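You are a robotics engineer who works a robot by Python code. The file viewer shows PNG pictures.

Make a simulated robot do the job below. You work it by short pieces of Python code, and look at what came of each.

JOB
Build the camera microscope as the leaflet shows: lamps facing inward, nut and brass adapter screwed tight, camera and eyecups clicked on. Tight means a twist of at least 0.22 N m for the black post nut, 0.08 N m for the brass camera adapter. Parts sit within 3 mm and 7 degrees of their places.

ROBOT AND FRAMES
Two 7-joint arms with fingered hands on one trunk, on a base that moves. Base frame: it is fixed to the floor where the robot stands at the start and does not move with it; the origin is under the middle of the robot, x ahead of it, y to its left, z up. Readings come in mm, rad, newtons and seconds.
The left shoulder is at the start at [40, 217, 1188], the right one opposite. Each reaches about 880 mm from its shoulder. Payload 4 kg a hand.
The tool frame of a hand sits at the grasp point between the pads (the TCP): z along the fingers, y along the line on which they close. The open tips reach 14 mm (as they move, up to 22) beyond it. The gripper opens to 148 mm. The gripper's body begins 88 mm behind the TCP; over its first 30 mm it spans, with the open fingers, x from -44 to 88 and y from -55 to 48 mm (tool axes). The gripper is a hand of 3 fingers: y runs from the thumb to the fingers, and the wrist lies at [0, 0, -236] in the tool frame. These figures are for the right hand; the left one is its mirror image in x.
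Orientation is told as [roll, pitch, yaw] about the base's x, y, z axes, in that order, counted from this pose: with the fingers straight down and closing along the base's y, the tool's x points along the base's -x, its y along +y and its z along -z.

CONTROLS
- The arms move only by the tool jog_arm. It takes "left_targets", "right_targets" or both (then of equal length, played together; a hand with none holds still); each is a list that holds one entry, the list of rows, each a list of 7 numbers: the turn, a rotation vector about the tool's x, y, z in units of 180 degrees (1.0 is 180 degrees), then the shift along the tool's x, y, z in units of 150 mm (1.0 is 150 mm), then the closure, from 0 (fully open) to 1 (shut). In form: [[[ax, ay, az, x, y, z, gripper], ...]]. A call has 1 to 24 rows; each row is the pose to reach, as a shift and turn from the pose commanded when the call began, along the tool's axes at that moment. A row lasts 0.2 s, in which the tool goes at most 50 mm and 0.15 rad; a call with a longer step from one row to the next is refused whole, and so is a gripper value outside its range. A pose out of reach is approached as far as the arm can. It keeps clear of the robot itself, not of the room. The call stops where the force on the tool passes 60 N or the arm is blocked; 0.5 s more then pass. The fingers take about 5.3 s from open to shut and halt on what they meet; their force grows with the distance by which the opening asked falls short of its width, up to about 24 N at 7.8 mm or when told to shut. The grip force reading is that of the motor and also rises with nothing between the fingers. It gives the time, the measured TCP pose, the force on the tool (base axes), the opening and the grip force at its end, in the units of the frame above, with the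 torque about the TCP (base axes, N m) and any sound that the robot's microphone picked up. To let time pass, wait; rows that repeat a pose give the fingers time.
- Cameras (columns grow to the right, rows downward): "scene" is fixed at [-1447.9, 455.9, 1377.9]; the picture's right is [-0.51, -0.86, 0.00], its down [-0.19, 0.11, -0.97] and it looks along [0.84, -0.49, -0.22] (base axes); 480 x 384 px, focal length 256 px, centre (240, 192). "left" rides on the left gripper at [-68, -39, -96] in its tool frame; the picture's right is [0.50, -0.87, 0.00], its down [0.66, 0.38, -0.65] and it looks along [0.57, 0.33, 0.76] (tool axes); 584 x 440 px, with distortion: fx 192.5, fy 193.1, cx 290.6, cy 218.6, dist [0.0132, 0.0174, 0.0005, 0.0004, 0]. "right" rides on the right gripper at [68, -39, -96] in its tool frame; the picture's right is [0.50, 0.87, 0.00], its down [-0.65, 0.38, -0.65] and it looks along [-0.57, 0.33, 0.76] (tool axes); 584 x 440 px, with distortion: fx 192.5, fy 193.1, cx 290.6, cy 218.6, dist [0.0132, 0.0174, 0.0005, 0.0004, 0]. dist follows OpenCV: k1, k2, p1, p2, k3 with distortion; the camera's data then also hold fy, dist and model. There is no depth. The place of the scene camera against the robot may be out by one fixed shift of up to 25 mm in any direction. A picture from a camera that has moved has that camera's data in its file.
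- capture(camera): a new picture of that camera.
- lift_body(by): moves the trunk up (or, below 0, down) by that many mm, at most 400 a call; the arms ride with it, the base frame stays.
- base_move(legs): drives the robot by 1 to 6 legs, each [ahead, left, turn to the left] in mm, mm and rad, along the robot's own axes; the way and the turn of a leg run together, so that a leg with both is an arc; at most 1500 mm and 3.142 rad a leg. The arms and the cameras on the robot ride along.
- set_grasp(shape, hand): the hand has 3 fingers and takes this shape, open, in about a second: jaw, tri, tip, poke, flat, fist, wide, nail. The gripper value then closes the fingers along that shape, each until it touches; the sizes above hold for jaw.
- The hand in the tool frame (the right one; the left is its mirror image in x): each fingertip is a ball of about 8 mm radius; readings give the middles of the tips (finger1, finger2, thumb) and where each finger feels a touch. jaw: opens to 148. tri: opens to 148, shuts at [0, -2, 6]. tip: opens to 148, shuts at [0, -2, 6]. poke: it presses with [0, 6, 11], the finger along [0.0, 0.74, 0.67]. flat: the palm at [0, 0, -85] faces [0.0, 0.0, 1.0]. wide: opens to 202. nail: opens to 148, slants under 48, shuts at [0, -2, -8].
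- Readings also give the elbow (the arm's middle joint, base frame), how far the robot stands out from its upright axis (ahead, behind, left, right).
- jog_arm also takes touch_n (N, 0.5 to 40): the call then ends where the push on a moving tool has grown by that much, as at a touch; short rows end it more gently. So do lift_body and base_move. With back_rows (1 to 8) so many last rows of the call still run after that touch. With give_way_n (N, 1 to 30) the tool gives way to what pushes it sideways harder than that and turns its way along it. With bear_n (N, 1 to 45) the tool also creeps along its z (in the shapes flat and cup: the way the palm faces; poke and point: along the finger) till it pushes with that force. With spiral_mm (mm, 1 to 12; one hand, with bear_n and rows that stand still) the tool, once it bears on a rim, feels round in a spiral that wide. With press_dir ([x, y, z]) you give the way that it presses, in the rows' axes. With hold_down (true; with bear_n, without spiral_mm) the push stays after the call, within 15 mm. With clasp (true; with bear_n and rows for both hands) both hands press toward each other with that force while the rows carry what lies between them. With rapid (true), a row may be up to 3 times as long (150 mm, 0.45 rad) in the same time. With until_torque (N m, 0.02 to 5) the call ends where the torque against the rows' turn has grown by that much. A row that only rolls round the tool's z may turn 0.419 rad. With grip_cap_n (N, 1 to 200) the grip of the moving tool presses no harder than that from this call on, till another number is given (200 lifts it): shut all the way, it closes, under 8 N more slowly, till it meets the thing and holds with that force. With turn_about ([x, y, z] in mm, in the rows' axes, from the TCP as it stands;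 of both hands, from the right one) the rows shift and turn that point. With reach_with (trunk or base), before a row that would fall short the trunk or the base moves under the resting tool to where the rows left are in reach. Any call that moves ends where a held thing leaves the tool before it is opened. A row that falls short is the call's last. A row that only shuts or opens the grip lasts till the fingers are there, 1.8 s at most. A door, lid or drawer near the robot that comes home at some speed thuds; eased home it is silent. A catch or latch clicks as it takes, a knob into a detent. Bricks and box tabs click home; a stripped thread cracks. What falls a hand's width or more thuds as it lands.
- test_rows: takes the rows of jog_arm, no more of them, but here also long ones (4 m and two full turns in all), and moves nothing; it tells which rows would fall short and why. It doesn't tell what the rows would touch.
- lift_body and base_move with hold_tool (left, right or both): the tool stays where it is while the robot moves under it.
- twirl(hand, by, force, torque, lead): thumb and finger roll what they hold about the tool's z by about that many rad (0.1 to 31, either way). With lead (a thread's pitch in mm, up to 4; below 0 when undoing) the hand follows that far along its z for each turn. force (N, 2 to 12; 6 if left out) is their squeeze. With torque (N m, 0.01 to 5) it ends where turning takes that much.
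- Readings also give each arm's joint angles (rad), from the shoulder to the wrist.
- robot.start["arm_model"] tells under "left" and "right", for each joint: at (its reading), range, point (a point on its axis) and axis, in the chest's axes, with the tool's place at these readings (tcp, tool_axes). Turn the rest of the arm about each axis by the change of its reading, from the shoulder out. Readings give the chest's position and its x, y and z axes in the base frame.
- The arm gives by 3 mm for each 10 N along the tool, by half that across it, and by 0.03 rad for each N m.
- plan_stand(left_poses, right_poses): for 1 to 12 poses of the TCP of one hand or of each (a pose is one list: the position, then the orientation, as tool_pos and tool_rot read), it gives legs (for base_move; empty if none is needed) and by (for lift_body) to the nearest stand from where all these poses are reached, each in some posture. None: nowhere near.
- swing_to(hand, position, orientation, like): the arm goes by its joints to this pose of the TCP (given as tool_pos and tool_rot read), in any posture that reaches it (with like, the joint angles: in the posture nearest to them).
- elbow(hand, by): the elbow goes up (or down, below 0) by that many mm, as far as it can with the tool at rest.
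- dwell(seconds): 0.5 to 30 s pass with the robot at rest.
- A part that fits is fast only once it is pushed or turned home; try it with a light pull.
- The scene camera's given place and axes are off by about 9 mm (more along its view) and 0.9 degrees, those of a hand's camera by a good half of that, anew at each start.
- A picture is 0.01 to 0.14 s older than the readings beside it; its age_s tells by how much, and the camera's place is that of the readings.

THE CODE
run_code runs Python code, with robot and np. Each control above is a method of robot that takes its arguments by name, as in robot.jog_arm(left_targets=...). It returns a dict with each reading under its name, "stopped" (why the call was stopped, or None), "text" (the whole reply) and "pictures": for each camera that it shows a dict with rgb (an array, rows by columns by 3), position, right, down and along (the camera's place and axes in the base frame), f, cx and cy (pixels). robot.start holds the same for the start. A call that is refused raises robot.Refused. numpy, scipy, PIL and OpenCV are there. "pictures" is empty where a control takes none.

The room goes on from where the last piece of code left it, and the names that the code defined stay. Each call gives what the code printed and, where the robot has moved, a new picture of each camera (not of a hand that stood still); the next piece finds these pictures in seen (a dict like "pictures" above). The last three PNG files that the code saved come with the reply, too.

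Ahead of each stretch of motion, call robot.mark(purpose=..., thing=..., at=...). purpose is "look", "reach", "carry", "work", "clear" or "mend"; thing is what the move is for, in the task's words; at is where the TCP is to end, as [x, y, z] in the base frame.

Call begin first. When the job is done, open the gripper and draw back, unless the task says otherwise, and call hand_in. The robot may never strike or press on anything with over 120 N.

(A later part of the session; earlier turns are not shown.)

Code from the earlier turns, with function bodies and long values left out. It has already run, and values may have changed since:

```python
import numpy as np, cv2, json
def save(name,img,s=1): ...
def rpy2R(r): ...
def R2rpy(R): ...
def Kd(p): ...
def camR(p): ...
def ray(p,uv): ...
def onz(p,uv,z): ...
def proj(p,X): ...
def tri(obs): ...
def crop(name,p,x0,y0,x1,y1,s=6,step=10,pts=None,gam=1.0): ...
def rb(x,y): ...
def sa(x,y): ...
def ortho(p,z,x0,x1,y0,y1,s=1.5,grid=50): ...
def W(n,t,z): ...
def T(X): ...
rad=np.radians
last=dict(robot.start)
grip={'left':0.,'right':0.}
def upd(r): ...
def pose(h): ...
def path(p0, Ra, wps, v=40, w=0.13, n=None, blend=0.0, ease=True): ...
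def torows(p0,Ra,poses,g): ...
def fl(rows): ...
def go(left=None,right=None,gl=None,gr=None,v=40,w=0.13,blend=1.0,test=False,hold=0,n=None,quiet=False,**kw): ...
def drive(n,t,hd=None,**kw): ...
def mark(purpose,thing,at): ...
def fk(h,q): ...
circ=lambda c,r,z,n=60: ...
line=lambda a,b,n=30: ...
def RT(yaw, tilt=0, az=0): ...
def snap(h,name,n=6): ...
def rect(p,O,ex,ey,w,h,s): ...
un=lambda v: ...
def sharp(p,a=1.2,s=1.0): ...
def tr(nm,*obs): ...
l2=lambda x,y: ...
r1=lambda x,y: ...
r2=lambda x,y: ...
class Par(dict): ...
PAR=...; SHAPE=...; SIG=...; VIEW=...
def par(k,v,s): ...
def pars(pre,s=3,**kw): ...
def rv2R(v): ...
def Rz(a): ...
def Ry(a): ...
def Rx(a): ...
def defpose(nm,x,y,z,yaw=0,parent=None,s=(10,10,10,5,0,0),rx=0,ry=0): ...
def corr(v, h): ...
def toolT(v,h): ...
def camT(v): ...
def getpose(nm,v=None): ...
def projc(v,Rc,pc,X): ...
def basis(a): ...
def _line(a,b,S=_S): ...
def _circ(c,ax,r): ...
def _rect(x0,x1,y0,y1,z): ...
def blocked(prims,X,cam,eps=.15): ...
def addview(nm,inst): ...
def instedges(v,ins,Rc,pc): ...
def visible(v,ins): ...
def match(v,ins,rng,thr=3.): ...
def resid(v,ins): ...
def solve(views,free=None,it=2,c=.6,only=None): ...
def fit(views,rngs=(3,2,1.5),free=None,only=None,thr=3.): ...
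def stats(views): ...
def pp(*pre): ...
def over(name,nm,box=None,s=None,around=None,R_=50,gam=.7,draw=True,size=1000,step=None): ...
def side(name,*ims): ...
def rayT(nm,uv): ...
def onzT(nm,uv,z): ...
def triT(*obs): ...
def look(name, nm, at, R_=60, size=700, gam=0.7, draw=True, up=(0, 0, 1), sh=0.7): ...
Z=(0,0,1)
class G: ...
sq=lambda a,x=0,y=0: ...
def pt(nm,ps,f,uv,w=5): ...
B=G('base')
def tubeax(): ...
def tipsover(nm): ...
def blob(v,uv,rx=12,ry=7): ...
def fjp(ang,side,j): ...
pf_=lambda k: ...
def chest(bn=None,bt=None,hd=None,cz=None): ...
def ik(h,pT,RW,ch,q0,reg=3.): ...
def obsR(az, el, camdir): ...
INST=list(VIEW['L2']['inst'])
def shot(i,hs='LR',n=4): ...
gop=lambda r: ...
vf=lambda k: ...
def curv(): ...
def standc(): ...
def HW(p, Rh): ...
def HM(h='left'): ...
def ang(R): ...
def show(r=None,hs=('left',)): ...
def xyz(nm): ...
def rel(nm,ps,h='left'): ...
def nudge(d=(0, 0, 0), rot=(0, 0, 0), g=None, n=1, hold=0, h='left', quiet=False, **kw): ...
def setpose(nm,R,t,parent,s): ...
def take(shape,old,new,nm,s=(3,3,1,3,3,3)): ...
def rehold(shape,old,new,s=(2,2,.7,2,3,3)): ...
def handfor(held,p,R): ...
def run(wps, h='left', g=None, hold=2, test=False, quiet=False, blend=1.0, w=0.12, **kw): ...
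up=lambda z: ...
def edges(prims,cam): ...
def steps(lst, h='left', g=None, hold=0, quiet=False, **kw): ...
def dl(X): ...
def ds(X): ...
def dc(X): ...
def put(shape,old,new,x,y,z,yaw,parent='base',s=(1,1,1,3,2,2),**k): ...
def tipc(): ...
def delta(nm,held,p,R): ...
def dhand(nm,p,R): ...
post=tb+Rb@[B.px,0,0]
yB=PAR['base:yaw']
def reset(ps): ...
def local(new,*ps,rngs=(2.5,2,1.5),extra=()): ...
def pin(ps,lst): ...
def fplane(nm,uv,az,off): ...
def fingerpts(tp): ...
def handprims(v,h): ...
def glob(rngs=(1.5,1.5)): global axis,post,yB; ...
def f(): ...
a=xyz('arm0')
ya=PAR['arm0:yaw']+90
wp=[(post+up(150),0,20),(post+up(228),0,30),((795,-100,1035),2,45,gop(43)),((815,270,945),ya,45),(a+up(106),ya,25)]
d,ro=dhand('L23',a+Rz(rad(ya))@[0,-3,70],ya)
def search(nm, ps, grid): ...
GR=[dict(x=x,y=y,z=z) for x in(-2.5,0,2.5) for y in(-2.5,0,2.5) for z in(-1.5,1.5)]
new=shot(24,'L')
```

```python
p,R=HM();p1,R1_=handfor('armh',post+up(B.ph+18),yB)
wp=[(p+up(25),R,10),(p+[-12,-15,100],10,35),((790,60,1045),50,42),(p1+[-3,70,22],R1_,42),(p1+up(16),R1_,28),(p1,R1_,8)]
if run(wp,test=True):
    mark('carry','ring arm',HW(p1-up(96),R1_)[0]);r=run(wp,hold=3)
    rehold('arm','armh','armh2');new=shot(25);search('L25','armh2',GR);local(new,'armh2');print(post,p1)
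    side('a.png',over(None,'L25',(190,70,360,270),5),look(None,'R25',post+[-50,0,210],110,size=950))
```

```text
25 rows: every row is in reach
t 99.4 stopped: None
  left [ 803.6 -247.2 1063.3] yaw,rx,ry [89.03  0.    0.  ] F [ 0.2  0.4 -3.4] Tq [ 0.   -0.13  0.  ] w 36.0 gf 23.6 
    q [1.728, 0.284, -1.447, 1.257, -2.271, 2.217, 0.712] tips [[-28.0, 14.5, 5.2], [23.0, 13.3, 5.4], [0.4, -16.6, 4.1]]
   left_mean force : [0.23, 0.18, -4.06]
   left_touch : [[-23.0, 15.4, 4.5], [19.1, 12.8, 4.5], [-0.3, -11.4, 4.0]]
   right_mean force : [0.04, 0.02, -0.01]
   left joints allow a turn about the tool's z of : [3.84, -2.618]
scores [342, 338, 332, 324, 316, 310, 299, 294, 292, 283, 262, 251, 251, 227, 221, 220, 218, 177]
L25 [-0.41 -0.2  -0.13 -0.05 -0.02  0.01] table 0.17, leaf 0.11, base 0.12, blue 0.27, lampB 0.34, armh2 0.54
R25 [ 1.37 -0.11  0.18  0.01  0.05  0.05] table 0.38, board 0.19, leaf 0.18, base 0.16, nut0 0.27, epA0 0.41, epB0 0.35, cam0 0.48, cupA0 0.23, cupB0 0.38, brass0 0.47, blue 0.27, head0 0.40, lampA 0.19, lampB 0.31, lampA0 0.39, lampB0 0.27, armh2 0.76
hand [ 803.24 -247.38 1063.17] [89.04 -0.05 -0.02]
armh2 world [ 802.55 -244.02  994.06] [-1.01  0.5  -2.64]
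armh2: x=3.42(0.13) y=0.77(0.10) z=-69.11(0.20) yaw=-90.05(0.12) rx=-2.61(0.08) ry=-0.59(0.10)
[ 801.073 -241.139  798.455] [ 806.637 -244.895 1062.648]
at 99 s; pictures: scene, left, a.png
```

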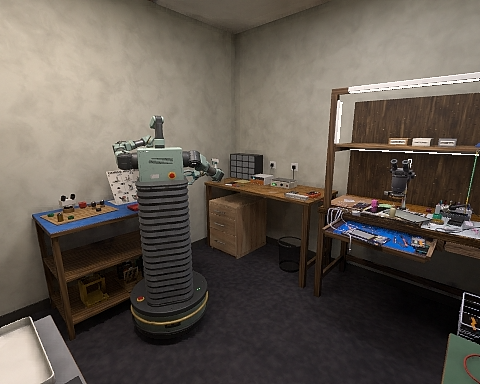

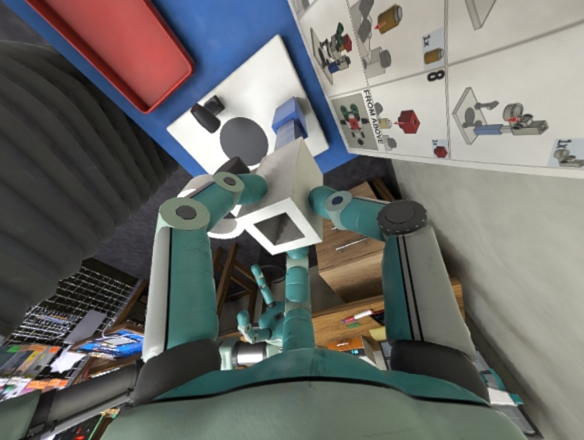

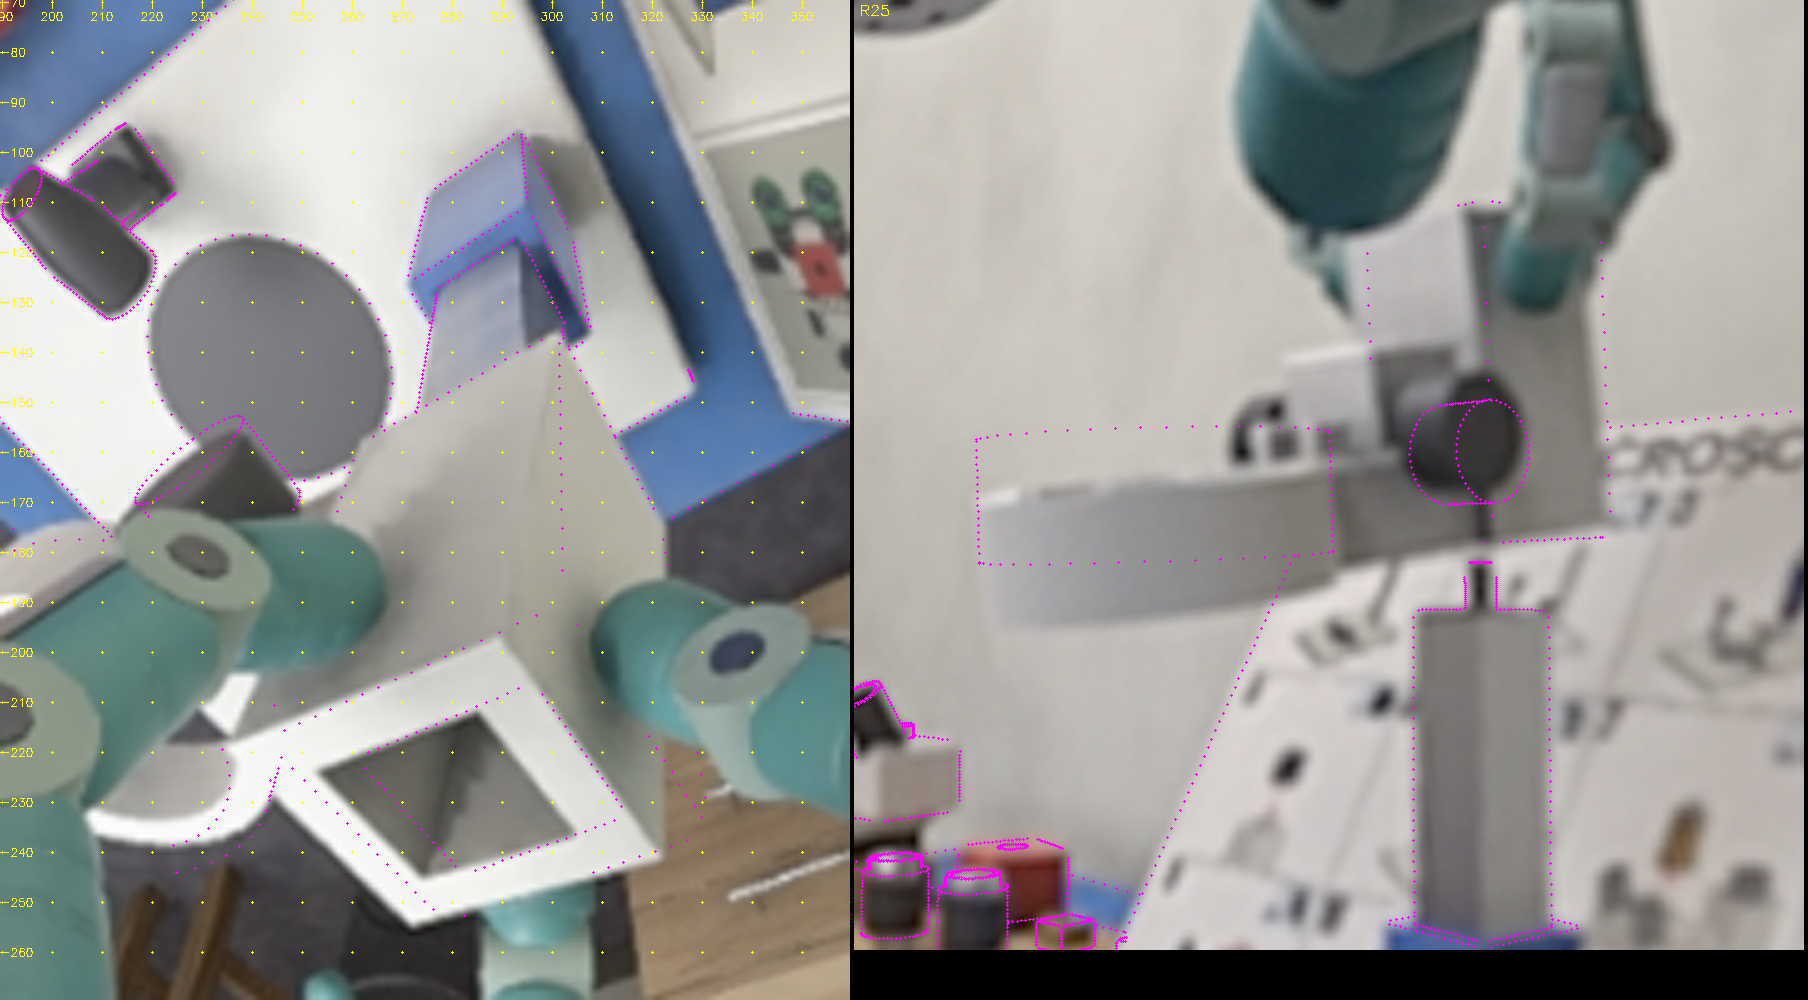

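```python
a_=PAR['arm.a'];hh=PAR['arm.h']
for k in('x','y','z','rx','ry'): SIG['armh2:'+k]=8
pars('arm',4,bz=50,kz=26,kr=13)
pin('armh2',[('L25',*c) for c in[((a_,a_,hh),(290.5,198)),((a_,-a_,hh),(322,241)),((-a_,-a_,hh),(272,255)),((-a_,a_,hh),(235,218)),((a_,a_,0),(301,137)),((a_,-a_,0),(323,173))]])
local(new,'armh2')
fit(['L15','L16','L1','L2','L3','L5','L17','R1','L23','L24','L25','R25'],(3,2,1.5),free=lambda k:k.startswith('arm.k'),only=['arm0','armh','armh2']);pp('arm.')
local(new,'armh2');print(post)
side('a.png',over(None,'L25',(190,70,360,270),5),look(None,'R25',post+[-50,0,210],110,size=950))
```

```text
L25 [-0.36 -0.1   0.18 -0.07 -0.03  0.02] table 0.15, leaf 0.12, base 0.12, blue 0.28, lampB 0.36, armh2 0.25
R25 [ 1.48 -0.02  0.06  0.02  0.05  0.06] table 0.39, board 0.18, leaf 0.15, base 0.16, nut0 0.27, epA0 0.41, epB0 0.35, cam0 0.48, cupA0 0.24, cupB0 0.37, brass0 0.48, blue 0.30, head0 0.40, lampA 0.19, lampB 0.30, lampA0 0.38, lampB0 0.28, armh2 0.36
hand [ 803.29 -247.28 1063.48] [89.05 -0.07 -0.03]
armh2 world [ 803.1  -243.93  994.4 ] [-0.36  0.34 -8.15]
armh2: x=3.42(0.11) y=0.28(0.09) z=-69.07(0.12) yaw=-89.41(0.07) rx=-8.11(0.05) ry=-0.54(0.07)
arm. a=20.77(0.03) b=20.68(0.04) h=79.99(0.08) hole=12.67(0.02) rx=-99.98(0.09) ro=36.79(0.03) ri=28.44(0.03) rz=25.09(0.08) rz0=-0.04(0.12) bx=-50.00(0.00) bw=17.50(0.00) bz=50.00(0.00) kx=-37.95(0.07) kz=28.11(0.11) kr=13.73(0.05) k0=23.97(0.05) k1=37.83(0.04)
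L25 [-0.37 -0.09  0.07 -0.07 -0.03  0.01] table 0.16, leaf 0.12, base 0.12, blue 0.28, lampB 0.36, armh2 0.16
R25 [ 1.47 -0.07  0.09  0.02  0.05  0.06] table 0.36, board 0.18, leaf 0.16, base 0.16, nut0 0.27, epA0 0.42, epB0 0.35, cam0 0.49, cupA0 0.24, cupB0 0.37, brass0 0.48, blue 0.27, head0 0.40, lampA 0.20, lampB 0.31, lampA0 0.38, lampB0 0.27, armh2 0.25
hand [ 803.27 -247.27 1063.37] [89.04 -0.07 -0.03]
armh2 world [ 803.06 -243.89  994.31] [-0.36  0.35 -8.12]
armh2: x=3.46(0.10) y=0.30(0.09) z=-69.06(0.12) yaw=-89.40(0.07) rx=-8.09(0.05) ry=-0.55(0.07)
[ 801.073 -241.139  798.455]
at 99 s; pictures: a.png
```

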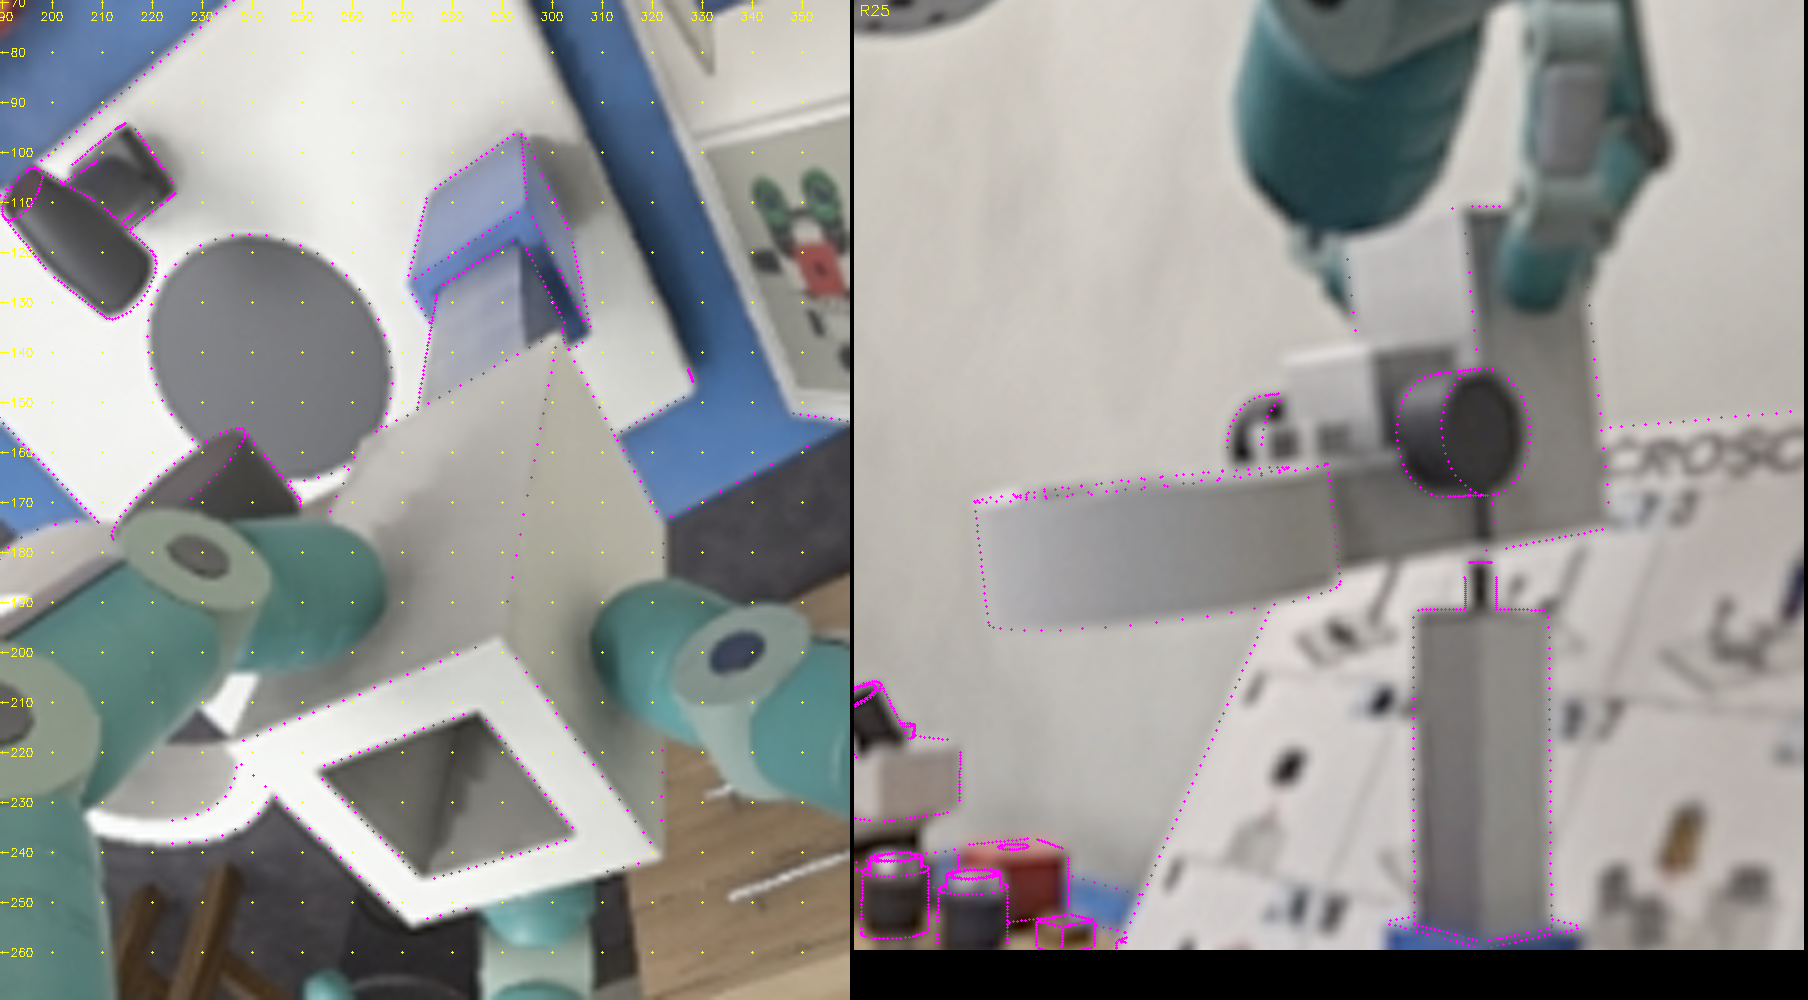

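```python
d,ro=delta('L25','armh2',post+up(B.ph+4),Ry(rad(.6))@Rz(rad(yB)));print(d,ro)
r=steps([(d+[-1,-1,0],ro,5)],hold=2)
rehold('arm','armh2','armh3');new=shot(26);search('L26','armh3',[{}]+GR);local(new,'armh3');print(post)
```

```text
[  8.457   3.089 -14.613] [-0.316  8.721 -0.449]
t 101.1 stopped: None
  left [ 811.1 -244.5 1048.8] yaw,rx,ry [88.71 -0.21  8.72] F [ 0.2  0.4 -4.1] Tq [-0.01 -0.14  0.  ] w 35.3 gf 24.1 
    q [1.696, 0.269, -1.454, 1.084, -2.182, 2.232, 0.56] tips [[-28.0, 14.5, 5.2], [22.1, 11.8, 4.4], [0.4, -16.6, 4.1]]
   left_mean force : [0.14, -0.14, -3.98]
   left_touch : [[-22.8, 15.2, 5.1], [19.3, 12.9, 4.5], [0.0, -11.7, 5.1]]
   right_mean force : [0.07, -0.04, -0.35]
   left joints allow a turn about the tool's z of : [3.491, -2.793]
scores [960, 957, 957, 957, 956, 956, 956, 956, 956, 956, 956, 956, 954, 953, 604, 600, 474, 463, 267]
L26 [ 0.54  0.73 -0.17  0.09 -0.03  0.1 ] table 0.05, leaf 0.10, base 0.15, blue 0.31, lampB 0.36, armh3 0.18
R26 [ 1.53 -0.06  0.06  0.03  0.06  0.06] table 0.34, board 0.17, leaf 0.15, base 0.15, nut0 0.27, epA0 0.40, epB0 0.35, cam0 0.48, cupA0 0.25, cupB0 0.37, brass0 0.48, blue 0.26, head0 0.42, lampA 0.19, lampB 0.31, lampA0 0.37, lampB0 0.24, armh3 0.26
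hand [ 811.65 -243.79 1048.63] [88.82 -0.14  8.68]
armh3 world [ 800.83 -242.23  980.75] [-0.69  0.03 -0.15]
armh3: x=1.71(0.09) y=0.48(0.08) z=-68.74(0.11) yaw=-89.51(0.07) rx=-8.82(0.05) ry=-0.35(0.07)
[ 801.073 -241.139  798.455]
at 101 s; pictures: scene, left
```

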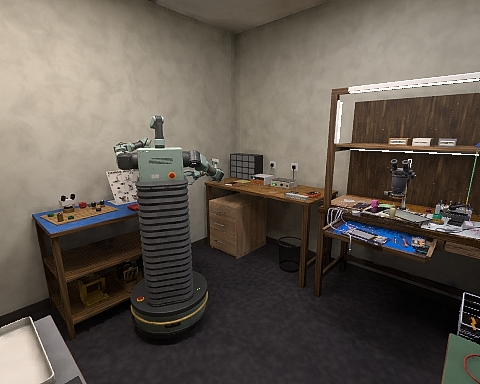

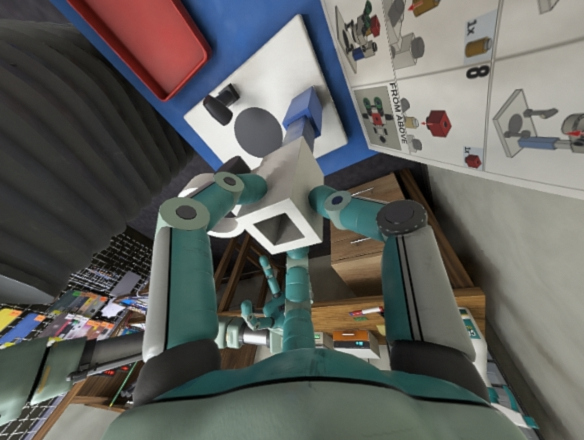

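```python
r=steps([((.2,.9,-1.5),(0,0,0),2),((.2,.9,-7),(0,0,0),5),((.2,.9,-84),(0,0,0),17)],touch_n=4)
rehold('arm','armh3','armh4');new=shot(27);search('L27','armh4',[{}]+GR);local(new,'armh4');print(post)
```

```text
t 106.3 stopped: None
  left [ 810.6 -243.3  966. ] yaw,rx,ry [88.71 -0.21  8.72] F [ 0.  -0.2 -0.6] Tq [ 0.02 -0.08  0.  ] w 35.3 gf 24.0 
    q [1.524, 0.29, -1.403, 1.147, -2.255, 2.121, 0.641] tips [[-28.0, 14.5, 5.2], [22.1, 11.8, 4.4], [0.1, -18.2, 4.0]]
   left_touch : [[-22.6, 14.6, 4.7], [18.6, 12.0, 5.3], [-0.3, -11.8, 5.2]]
   left joints allow a turn about the tool's z of : [3.665, -2.618]
scores [957, 956, 956, 956, 956, 956, 955, 955, 955, 955, 955, 954, 952, 812, 733, 731, 716, 488, 377]
L27 [ 1.24 -0.05 -0.4   0.03  0.01  0.04] table 0.14, leaf 0.08, base 0.18, blue 0.21, lampB 0.33, armh4 0.18
R27 [ 1.45 -0.19  0.    0.03  0.05  0.05] table 0.35, board 0.18, leaf 0.18, base 0.15, nut0 0.26, epA0 0.48, epB0 0.38, cam0 0.54, cupA0 0.24, cupB0 0.38, brass0 0.49, blue 0.42, head0 0.41, lampA 0.21, lampB 0.31, armh4 0.30
hand [ 811.79 -243.34  965.6 ] [88.75 -0.19  8.73]
armh4 world [ 801.26 -241.24  898.28] [-0.51  0.   -0.18]
armh4: x=2.32(0.09) y=0.24(0.08) z=-68.13(0.11) yaw=-89.26(0.07) rx=-8.90(0.05) ry=-0.38(0.06)
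[ 801.073 -241.139  798.455]
at 106 s; pictures: scene, left
```

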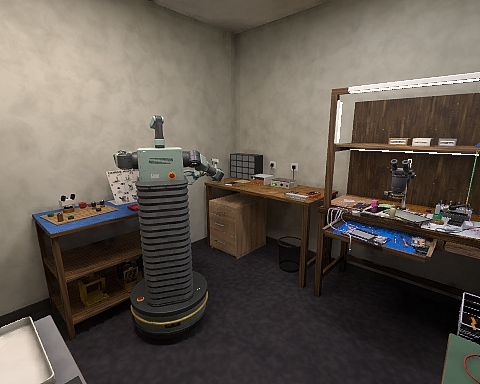

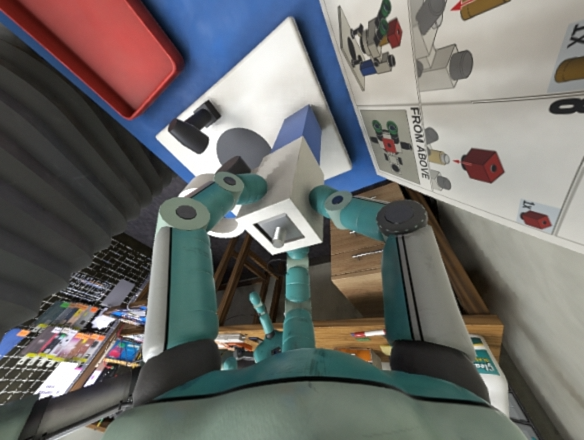

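```python
p,R=HM()
mark('clear','ring arm',pose('left')[0]+up(60))
r=upd(robot.set_grasp(shape='tip',hand='left'));grip['left']=0.;show(r)
put('arm','armh4','arm',B.px,0,100,0,s=(1,1,2,3,1,1))
nu=xyz('nut0');print(nu,PAR['nut.r'],PAR['nut.h'])
wp=[(p+[3,0,62],R,22,gop(37)),((795,-100,1030),105,45),((785,180,910),145,42),(nu+up(55),150,25)]
if last['left_grip_width']>100 and run(wp,test=True):
    mark('reach','black post nut',HW(nu+up(17),150)[0]);r=run(wp,hold=3)
    new=shot(28);local(new,'nut0','arm',extra=('nut.',));print(rel(new[0],'nut0')[1])
    side('a.png',over(None,'L28',(220,120,380,280),5),look(None,'R28',(740,-240,900),150,850))
```

```text
t 107.2 stopped: None
  left [ 811.8 -242.2  964.5] yaw,rx,ry [88.77 -0.16  8.77] F [-0.   0.6  0. ] Tq [-0.   -0.01  0.03] w 136.0 gf 0.0 
    q [1.522, 0.29, -1.405, 1.143, -2.255, 2.119, 0.639] tips [[-65.6, 38.1, 7.2], [67.3, 38.8, 7.2], [-0.6, -80.1, 6.5]]
[785.311 218.316 786.395] 17.972466419022453 17.425207612499264
20 rows: every row is in reach
t 112.5 stopped: None
  left [786.3 217.9 841.7] yaw,rx,ry [149.59   0.14  -0.21] F [-0.6 -0.1 -0.1] Tq [-0.01  0.   -0.02] w 57.4 gf 0.1 
    q [0.892, 1.531, -1.236, 2.044, -2.206, 1.517, 1.66] tips [[-31.8, 18.2, 6.1], [30.9, 18.2, 6.5], [0.4, -36.4, 6.5]]
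   left_mean force : [0.03, -0.11, -0.15]
   right_mean force : [0.0, 0.16, 0.02]
   left joints allow a turn about the tool's z of : [4.538, -1.222]
L28 [-0.8   1.53 -0.72 -0.02 -0.03  0.02] table 0.18, board 0.13, base 0.16, epA0 0.32, epB0 0.30, cam0 0.18, lampB 0.42, lampA0 0.23, nut0 0.15, arm 0.10
R28 [ 0.48 -0.28  1.26  0.03  0.09 -0.03] table 0.32, board 0.15, leaf 0.12, base 0.15, epA0 0.54, epB0 0.30, cam0 0.83, cupA0 0.25, cupB0 0.48, brass0 0.49, blue 0.30, head0 0.47, lampA 0.17, lampB 0.29, nut0 0.24, arm 0.23
hand [785.52 219.43 840.98] [149.61   0.12  -0.24]
nut0 world [785.38 218.24 786.39] [0. 0. 0.]
nut0: x=785.38(0.13) y=218.24(0.16)
arm world [ 801.62 -240.43  898.45] [-0.62  0.08 -0.61]
arm: x=100.23(0.24) y=0.71(0.43) z=100.00(0.33) yaw=0.19(0.25) rx=0.09(0.27) ry=-0.61(0.17)
nut. r=17.95(0.11) h=17.27(0.39)
[ -0.342   1.305 -54.582]
at 113 s; pictures: scene, left, a.png
```

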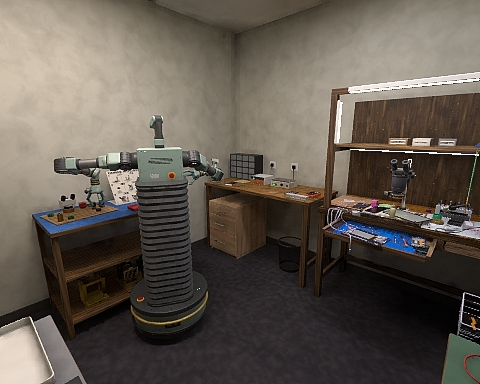

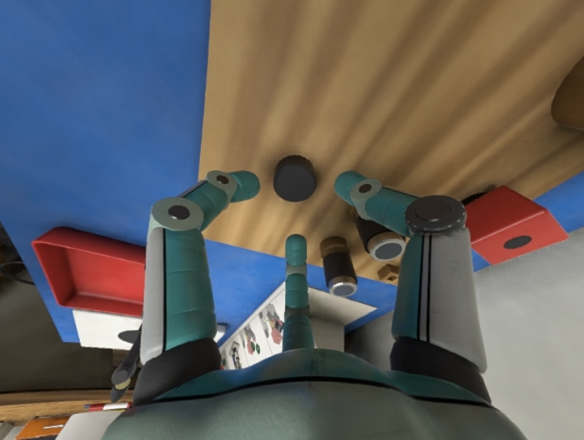

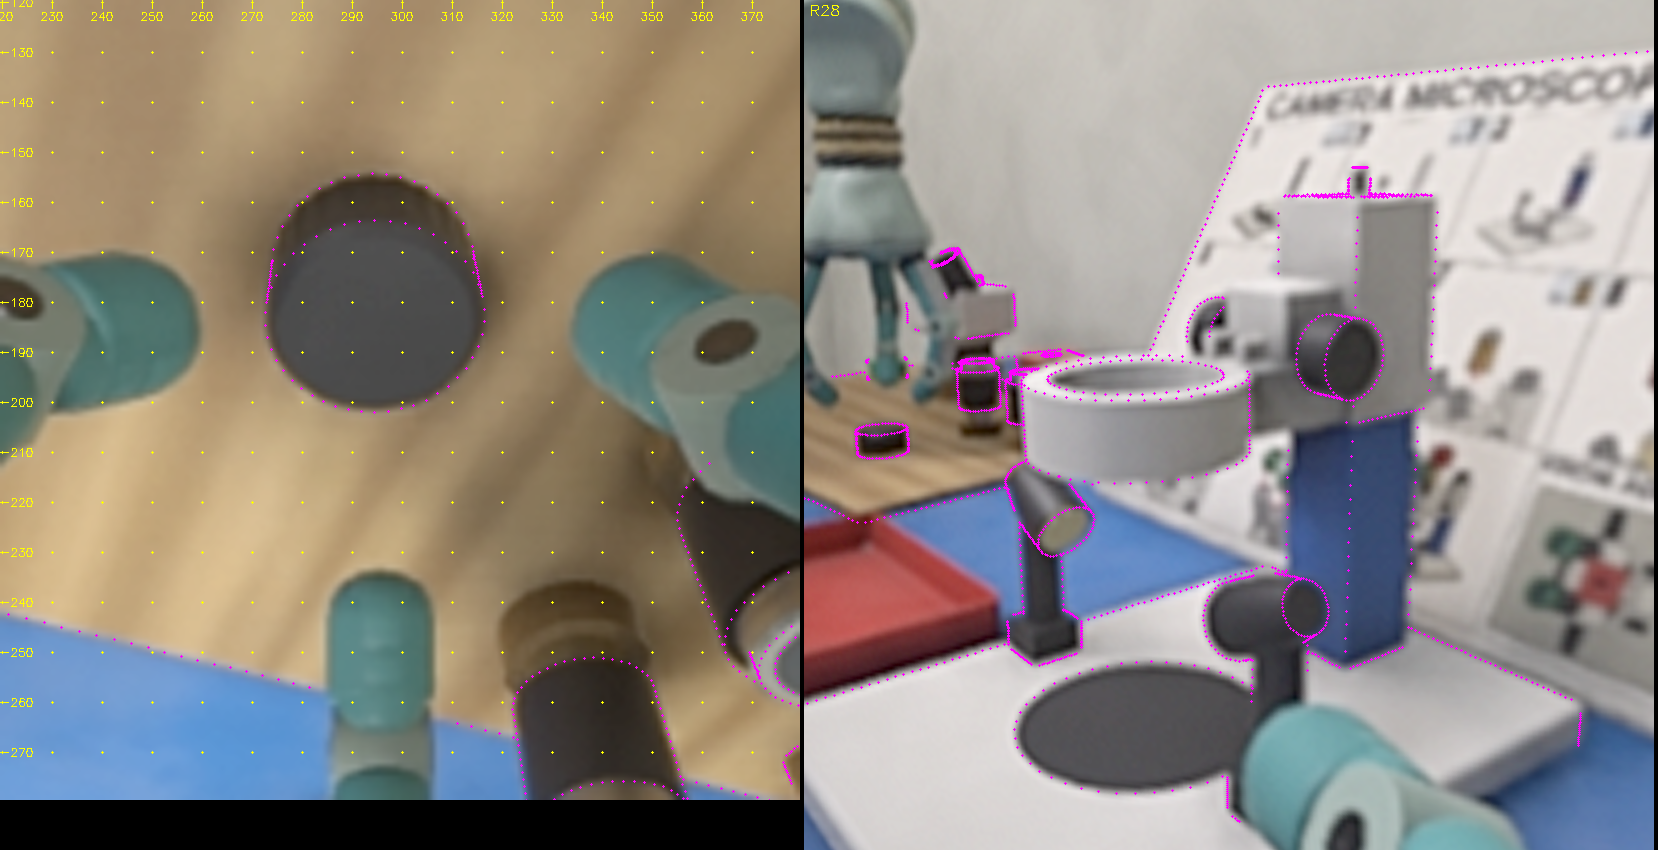

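```python
nu=xyz('nut0');d,ro=dhand('L28',nu+up(17.8),150);print(d,ro)
r=steps([(d+up(6),ro,6),(d,ro,2)],hold=1,touch_n=4)
new=shot(29,'L');local(new);print(rel(new[0],'nut0')[1])
d,ro=dhand('L29',nu+up(17.3),150);print(d,ro)
if not r['stopped'] and np.abs(d).max()<4:
    r=nudge(d*.7,g=1,hold=7,grip_cap_n=20)
    defpose('nuth',0,0,-17.5,0,'left',(2,2,2,0,2,2));INST[INST.index(('nut','nut0'))]=('nut','nuth')
    new=shot(30,'L');search('L30','nuth',[{}]+GR);local(new,'nuth');print(tipc())
    over('a.png','L30',(230,150,370,280),6,gam=.5)
```

```text
[ -0.134  -1.187 -36.785] [-0.118  0.242  0.389]
t 114.6 stopped: None
  left [785.8 216.5 804.7] yaw,rx,ry [150.1   -0.16   0.29] F [-0.4  0.6 -0.7] Tq [ 0.03 -0.02  0.01] w 57.4 gf 0.0 
    q [0.827, 1.485, -1.269, 1.986, -2.215, 1.41, 1.709] tips [[-31.8, 18.2, 6.1], [30.9, 18.2, 6.5], [0.4, -36.4, 6.5]]
   left joints allow a turn about the tool's z of : [4.712, -1.222]
L29 [-1.38  0.89  0.52  0.05  0.02  0.07] table 0.41, board 0.11, base 0.13, nut0 0.19, epA0 0.28, epB0 0.10, cam0 0.19, lampB 0.42, lampB0 0.82
hand [784.38 217.38 805.22] [150.17  -0.11   0.31]
[ -0.51   -1.324 -18.818]
[ 0.997  0.859 -1.526] [ 0.109 -0.315 -0.171]
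t 116.6 stopped: None
  left [788.7 218.1 803. ] yaw,rx,ry [150.1   -0.16   0.29] F [-0.   0.5  0.7] Tq [0.   0.01 0.  ] w 30.2 gf 14.6 
    q [0.824, 1.484, -1.271, 1.981, -2.215, 1.405, 1.707] tips [[-21.1, 12.7, 6.6], [19.0, 10.7, 5.6], [0.0, -22.1, 5.4]]
   left_mean force : [-0.38, -0.03, 1.36]
   left_touch : [[-15.9, 9.4, 5.8], [15.2, 8.4, 4.8], [0.6, -18.5, 6.2]]
   right_mean force : [-0.09, -0.13, 0.22]
   left joints allow a turn about the tool's z of : [4.712, -1.222]
scores [185, 185, 185, 185, 185, 185, 185, 185, 183, 165, 160, 160, 153, 153, 147, 146, 146, 139, 50]
L30 [-0.38  0.85 -0.17  0.   -0.05  0.07] table 0.45, board 0.10, base 0.19, epA0 0.09, epB0 0.32, cam0 0.18, lampA 0.64, lampB 0.43, lampB0 0.41, nuth 0.15
hand [788.3  218.93 802.83] [150.17  -0.16   0.24]
nuth world [787.12 217.08 786.47] [150.17  -0.55  -0.24]
nuth: x=0.06(0.25) y=2.12(0.23) z=-16.37(0.38) rx=0.10(0.79) ry=0.61(0.54)
(array([1.597, 0.728]), np.float64(22.884074722780124))
at 117 s; pictures: scene, left, a.png
```

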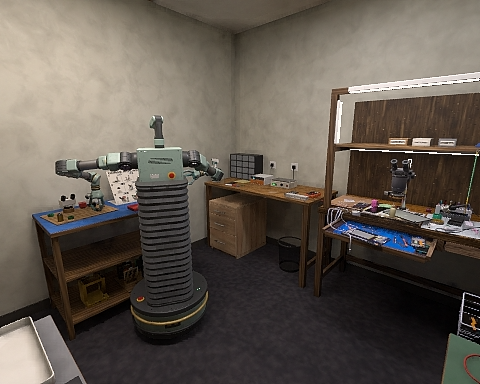

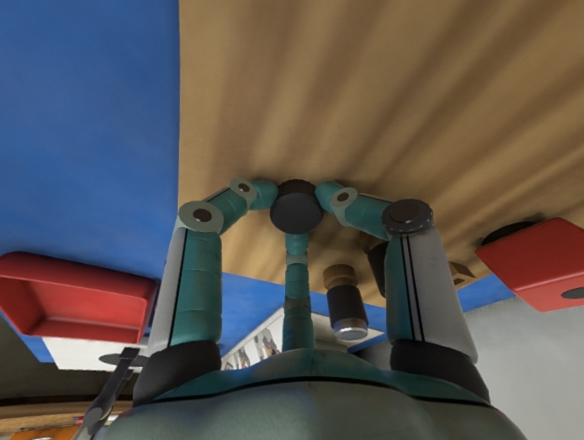

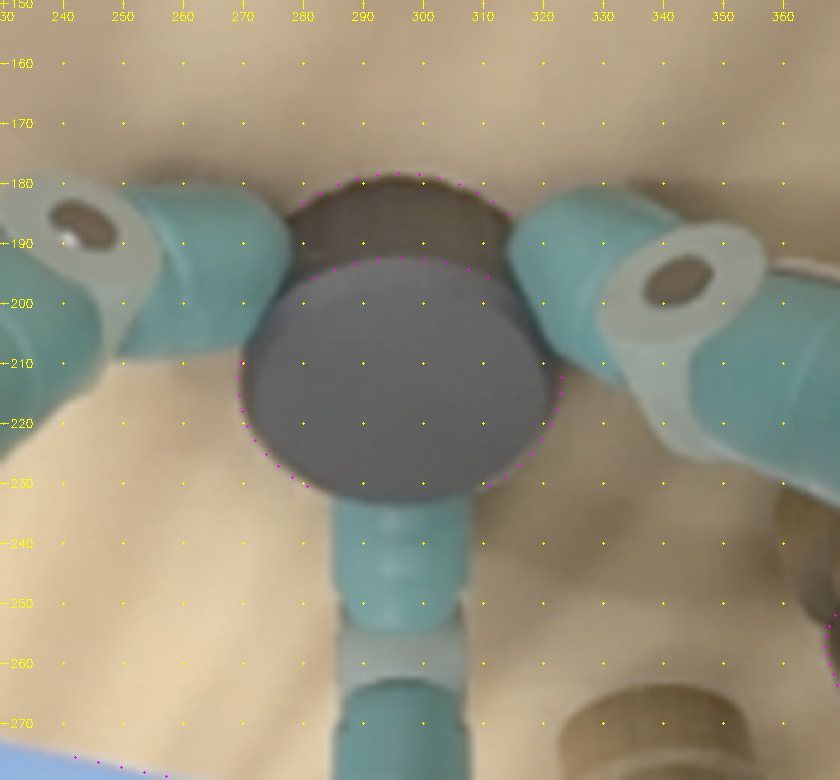

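```python
p,R=HM();Rn=Rz(rad(205));p1=post+up(195)-Rn@[.5,1.7,-16.5]
wp=[(p+up(25),R,12),((783,190,900),155,38),((795,-100,1040),190,45),(p1+up(22),Rn,38),(p1,Rn,8)]
if run(wp,test=True):
    mark('carry','black post nut',HW(p1,Rn)[0]);r=run(wp,hold=3)
    rehold('nut','nuth','nuth2',s=(2,2,1,0,1,1));new=shot(31);local(new,'nuth2','arm');print(post,p1,tipc())
    side('a.png',over(None,'L31',(230,120,370,260),6),look(None,'R31',post+[0,0,195],50,size=850))
```

```text
21 rows: every row is in reach
t 121.8 stopped: None
  left [ 799.6 -241.2 1009.4] yaw,rx,ry [-155.17    0.01   -0.44] F [ 0.3  0.4 -1.6] Tq [ 0.01 -0.   -0.02] w 29.7 gf 13.7 
    q [1.527, 0.304, -1.278, 1.356, -2.538, 2.318, 2.707] tips [[-21.1, 12.7, 6.6], [19.0, 10.7, 5.6], [0.0, -22.1, 5.4]]
   left_mean force : [-0.08, -0.13, -0.27]
   left_touch : [[-15.6, 8.8, 6.3], [13.1, 9.4, 4.5], [-0.2, -17.3, 6.4]]
   right_mean force : [0.09, 0.11, 0.09]
   left joints allow a turn about the tool's z of : [5.934, -0.524]
L31 [-1.36 -0.04 -1.34  0.11 -0.07 -0.03] table 0.18, board 0.19, leaf 0.09, base 0.17, epA0 0.19, cam0 0.32, lampA 0.47, lampB 0.35, lampA0 0.25, lampB0 0.22, nuth2 0.12, arm 0.25
R31 [ 1.15 -0.59  0.32 -0.   -0.03  0.03] table 0.38, board 0.16, leaf 0.17, base 0.15, epA0 0.40, epB0 0.31, cam0 0.63, cupA0 0.22, cupB0 0.37, brass0 0.51, blue 0.33, head0 0.40, lampA 0.21, lampB 0.27, nuth2 0.15, arm 0.28
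hand [ 798.22 -241.2  1008.06] [-155.2     0.12   -0.51]
nuth2 world [ 798.42 -241.33  992.27] [-155.2     0.38   -1.21]
nuth2: x=0.01(0.22) y=0.18(0.16) z=-15.79(0.25) rx=0.06(0.54) ry=0.74(0.44)
arm world [ 801.39 -241.07  898.37] [-0.81 -0.1  -0.55]
arm: x=100.01(0.09) y=0.07(0.14) z=99.92(0.23) yaw=0.00(0.06) rx=-0.09(0.13) ry=-0.55(0.12)
[ 801.073 -241.139  798.455] [ 800.808 -239.387 1009.955] (array([1.597, 0.728]), np.float64(22.884074722780124))
at 122 s; pictures: scene, left, a.png
```

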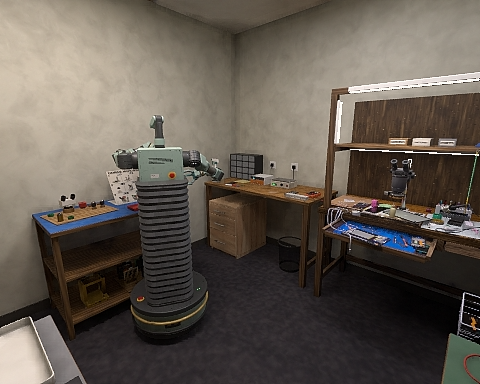

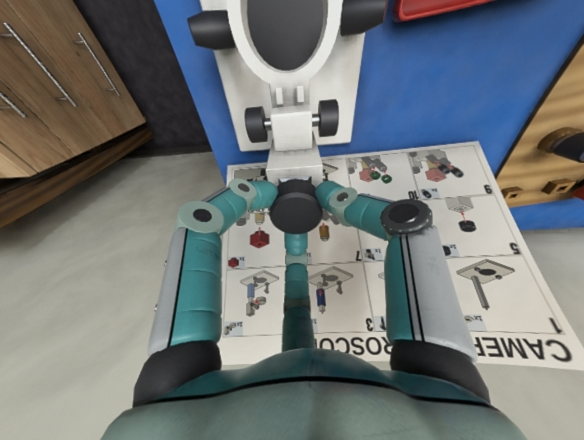

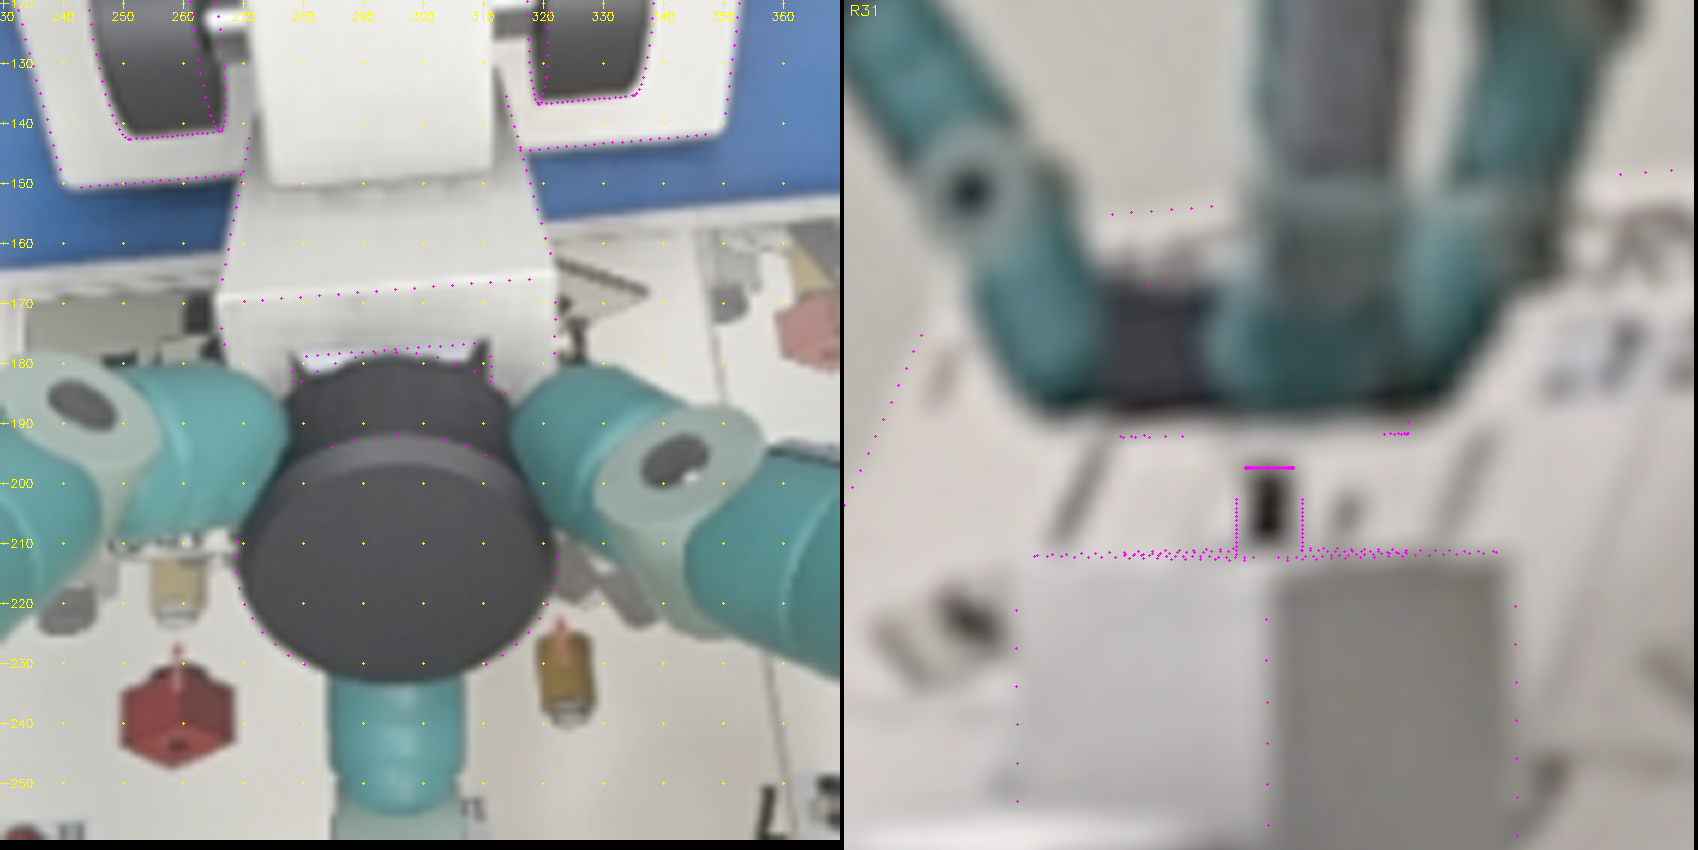

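```python
r=steps([((2.0,.1,-2),(-.15,.55,0),2)],hold=2)
rehold('nut','nuth2','nuth3',s=(1,1,.5,0,.7,.7));new=shot(32);local(new,'nuth3');print(post)
side('a.png',over(None,'L32',(230,60,370,260),4),look(None,'R32',post+[0,0,195],50,size=850,gam=1.3))
```

```text
t 122.7 stopped: None
  left [ 801.  -239.5 1008.2] yaw,rx,ry [-155.05   -0.08    0.03] F [-0.8 -0.4  0. ] Tq [-0.02 -0.02 -0.02] w 29.7 gf 13.9 
    q [1.524, 0.307, -1.272, 1.349, -2.532, 2.313, 2.702] tips [[-21.1, 12.7, 6.6], [19.0, 10.7, 5.6], [0.0, -22.1, 5.4]]
   left_mean force : [-0.22, 0.02, -0.14]
   left_touch : [[-15.9, 9.6, 5.8], [13.6, 9.0, 4.9], [0.2, -17.8, 6.1]]
   right_mean force : [0.03, -0.48, 0.12]
   left joints allow a turn about the tool's z of : [5.934, -0.524]
L32 [-1.46  0.76  0.7   0.07 -0.12  0.02] table 0.27, board 0.18, leaf 0.09, base 0.18, epA0 0.11, arm 0.25, lampA 0.54, lampB 0.45, lampA0 0.24, lampB0 0.21, cam0 0.58, nuth3 0.29
R32 [ 1.15 -0.55  0.34 -0.   -0.03  0.03] table 0.36, board 0.17, leaf 0.18, base 0.15, epA0 0.43, epB0 0.28, cam0 0.72, cupA0 0.22, cupB0 0.36, brass0 0.56, blue 0.33, arm 0.26, head0 0.38, lampA 0.15, lampB 0.26, nuth3 0.44
hand [ 799.58 -238.77 1008.9 ] [-155.03   -0.     -0.09]
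nuth3 world [ 799.15 -240.67  991.83] [-155.03    0.43   -0.69]
nuth3: x=1.22(0.21) y=1.53(0.19) z=-17.07(0.29) rx=-0.14(0.49) ry=0.72(0.41)
[ 801.073 -241.139  798.455]
at 123 s; pictures: scene, a.png
```

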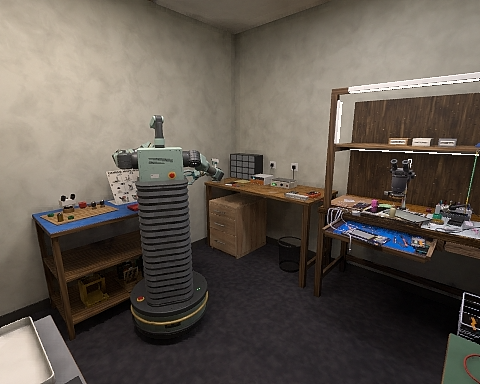

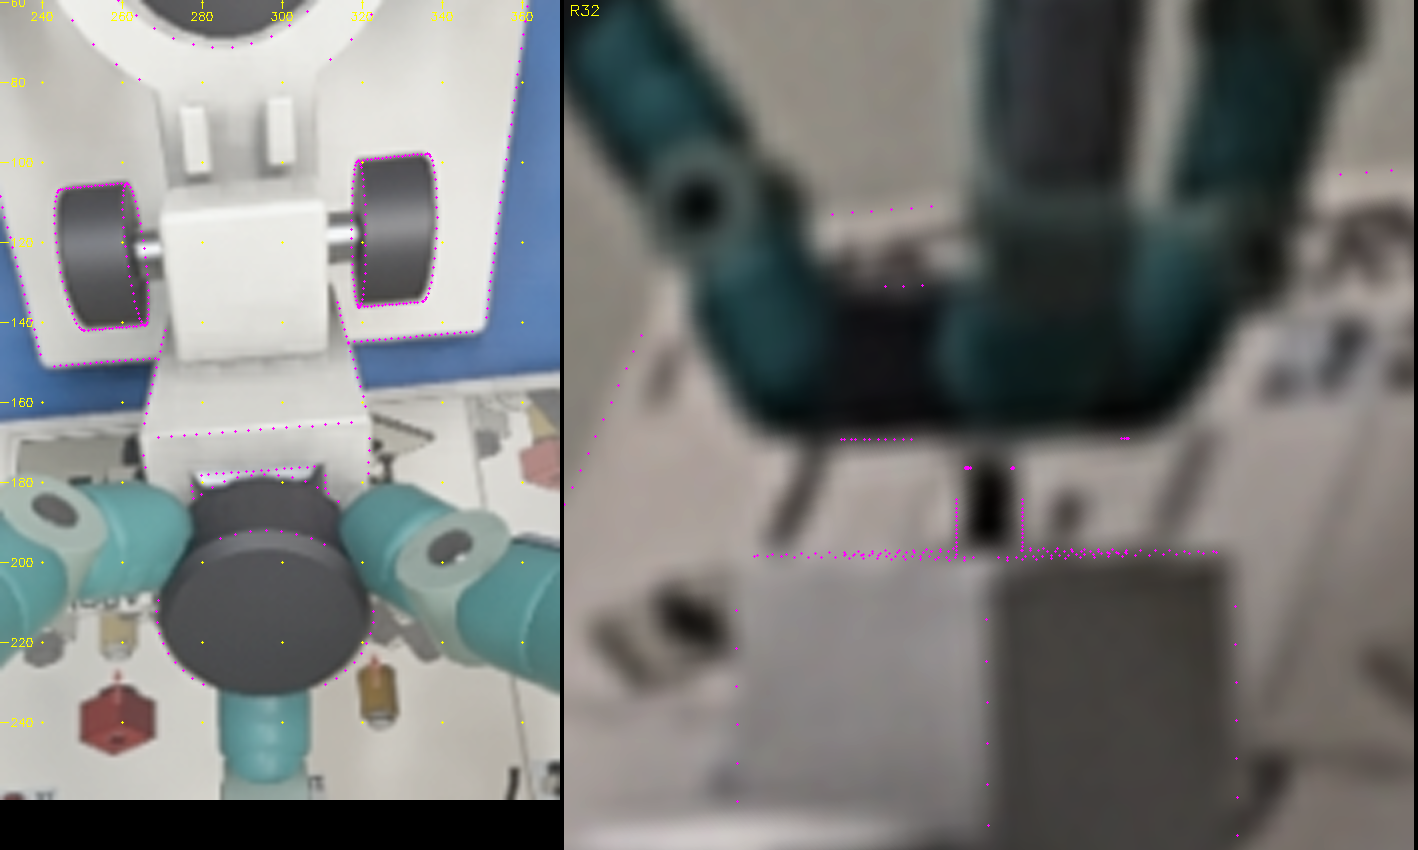

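```python
mark('work','black post nut',HW(post+up(197),0)[0])
r=steps([((1.7,-.4,0),(0,0,0),1)],hold=8,bear_n=3)
rehold('nut','nuth3','nuth4',s=(1,1,.7,0,1,1));new=shot(33);local(new,'nuth4');print(post)
side('a.png',over(None,'L33',(230,130,370,260),5),look(None,'R33',post+[0,0,195],50,size=850,gam=1))
```

```text
t 125.0 stopped: None
  left [ 802.2 -239.6  999.2] yaw,rx,ry [-155.05   -0.07    0.16] F [-1.9  1.   1.6] Tq [-0.05  0.01 -0.01] w 29.9 gf 20.5 
    q [1.506, 0.305, -1.274, 1.34, -2.536, 2.297, 2.702] tips [[-21.1, 12.7, 6.6], [18.8, 11.5, 5.5], [-0.5, -22.5, 5.1]]
   left_mean force : [-1.44, -0.28, 0.29]
   left_touch : [[-16.1, 10.4, 6.1], [14.4, 9.1, 4.1], [0.4, -16.9, 4.6]]
   right_mean force : [-0.08, 0.08, -0.15]
   left joints allow a turn about the tool's z of : [5.934, -0.524]
L33 [-1.34  1.1  -0.84  0.02 -0.09  0.11] table 0.15, board 0.24, leaf 0.08, base 0.23, epA0 0.10, arm 0.24, lampA 0.54, lampB 0.45, lampA0 0.21, lampB0 0.17, nuth4 0.19
R33 [ 1.2  -0.49  0.41 -0.01 -0.03  0.04] table 0.39, board 0.17, leaf 0.18, base 0.16, epA0 0.45, epB0 0.27, cam0 0.52, cupA0 0.24, cupB0 0.36, brass0 0.61, blue 0.30, arm 0.26, head0 0.38, lampA 0.18, lampB 0.28, nuth4 0.54
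hand [ 800.84 -238.48  998.36] [-154.94   -0.05    0.07]
nuth4 world [ 800.95 -241.48  982.58] [-154.94    0.34    0.01]
nuth4: x=1.15(0.22) y=2.76(0.17) z=-15.79(0.27) rx=-0.33(0.56) ry=0.22(0.44)
[ 801.073 -241.139  798.455]
at 125 s; pictures: scene, left, a.png
```

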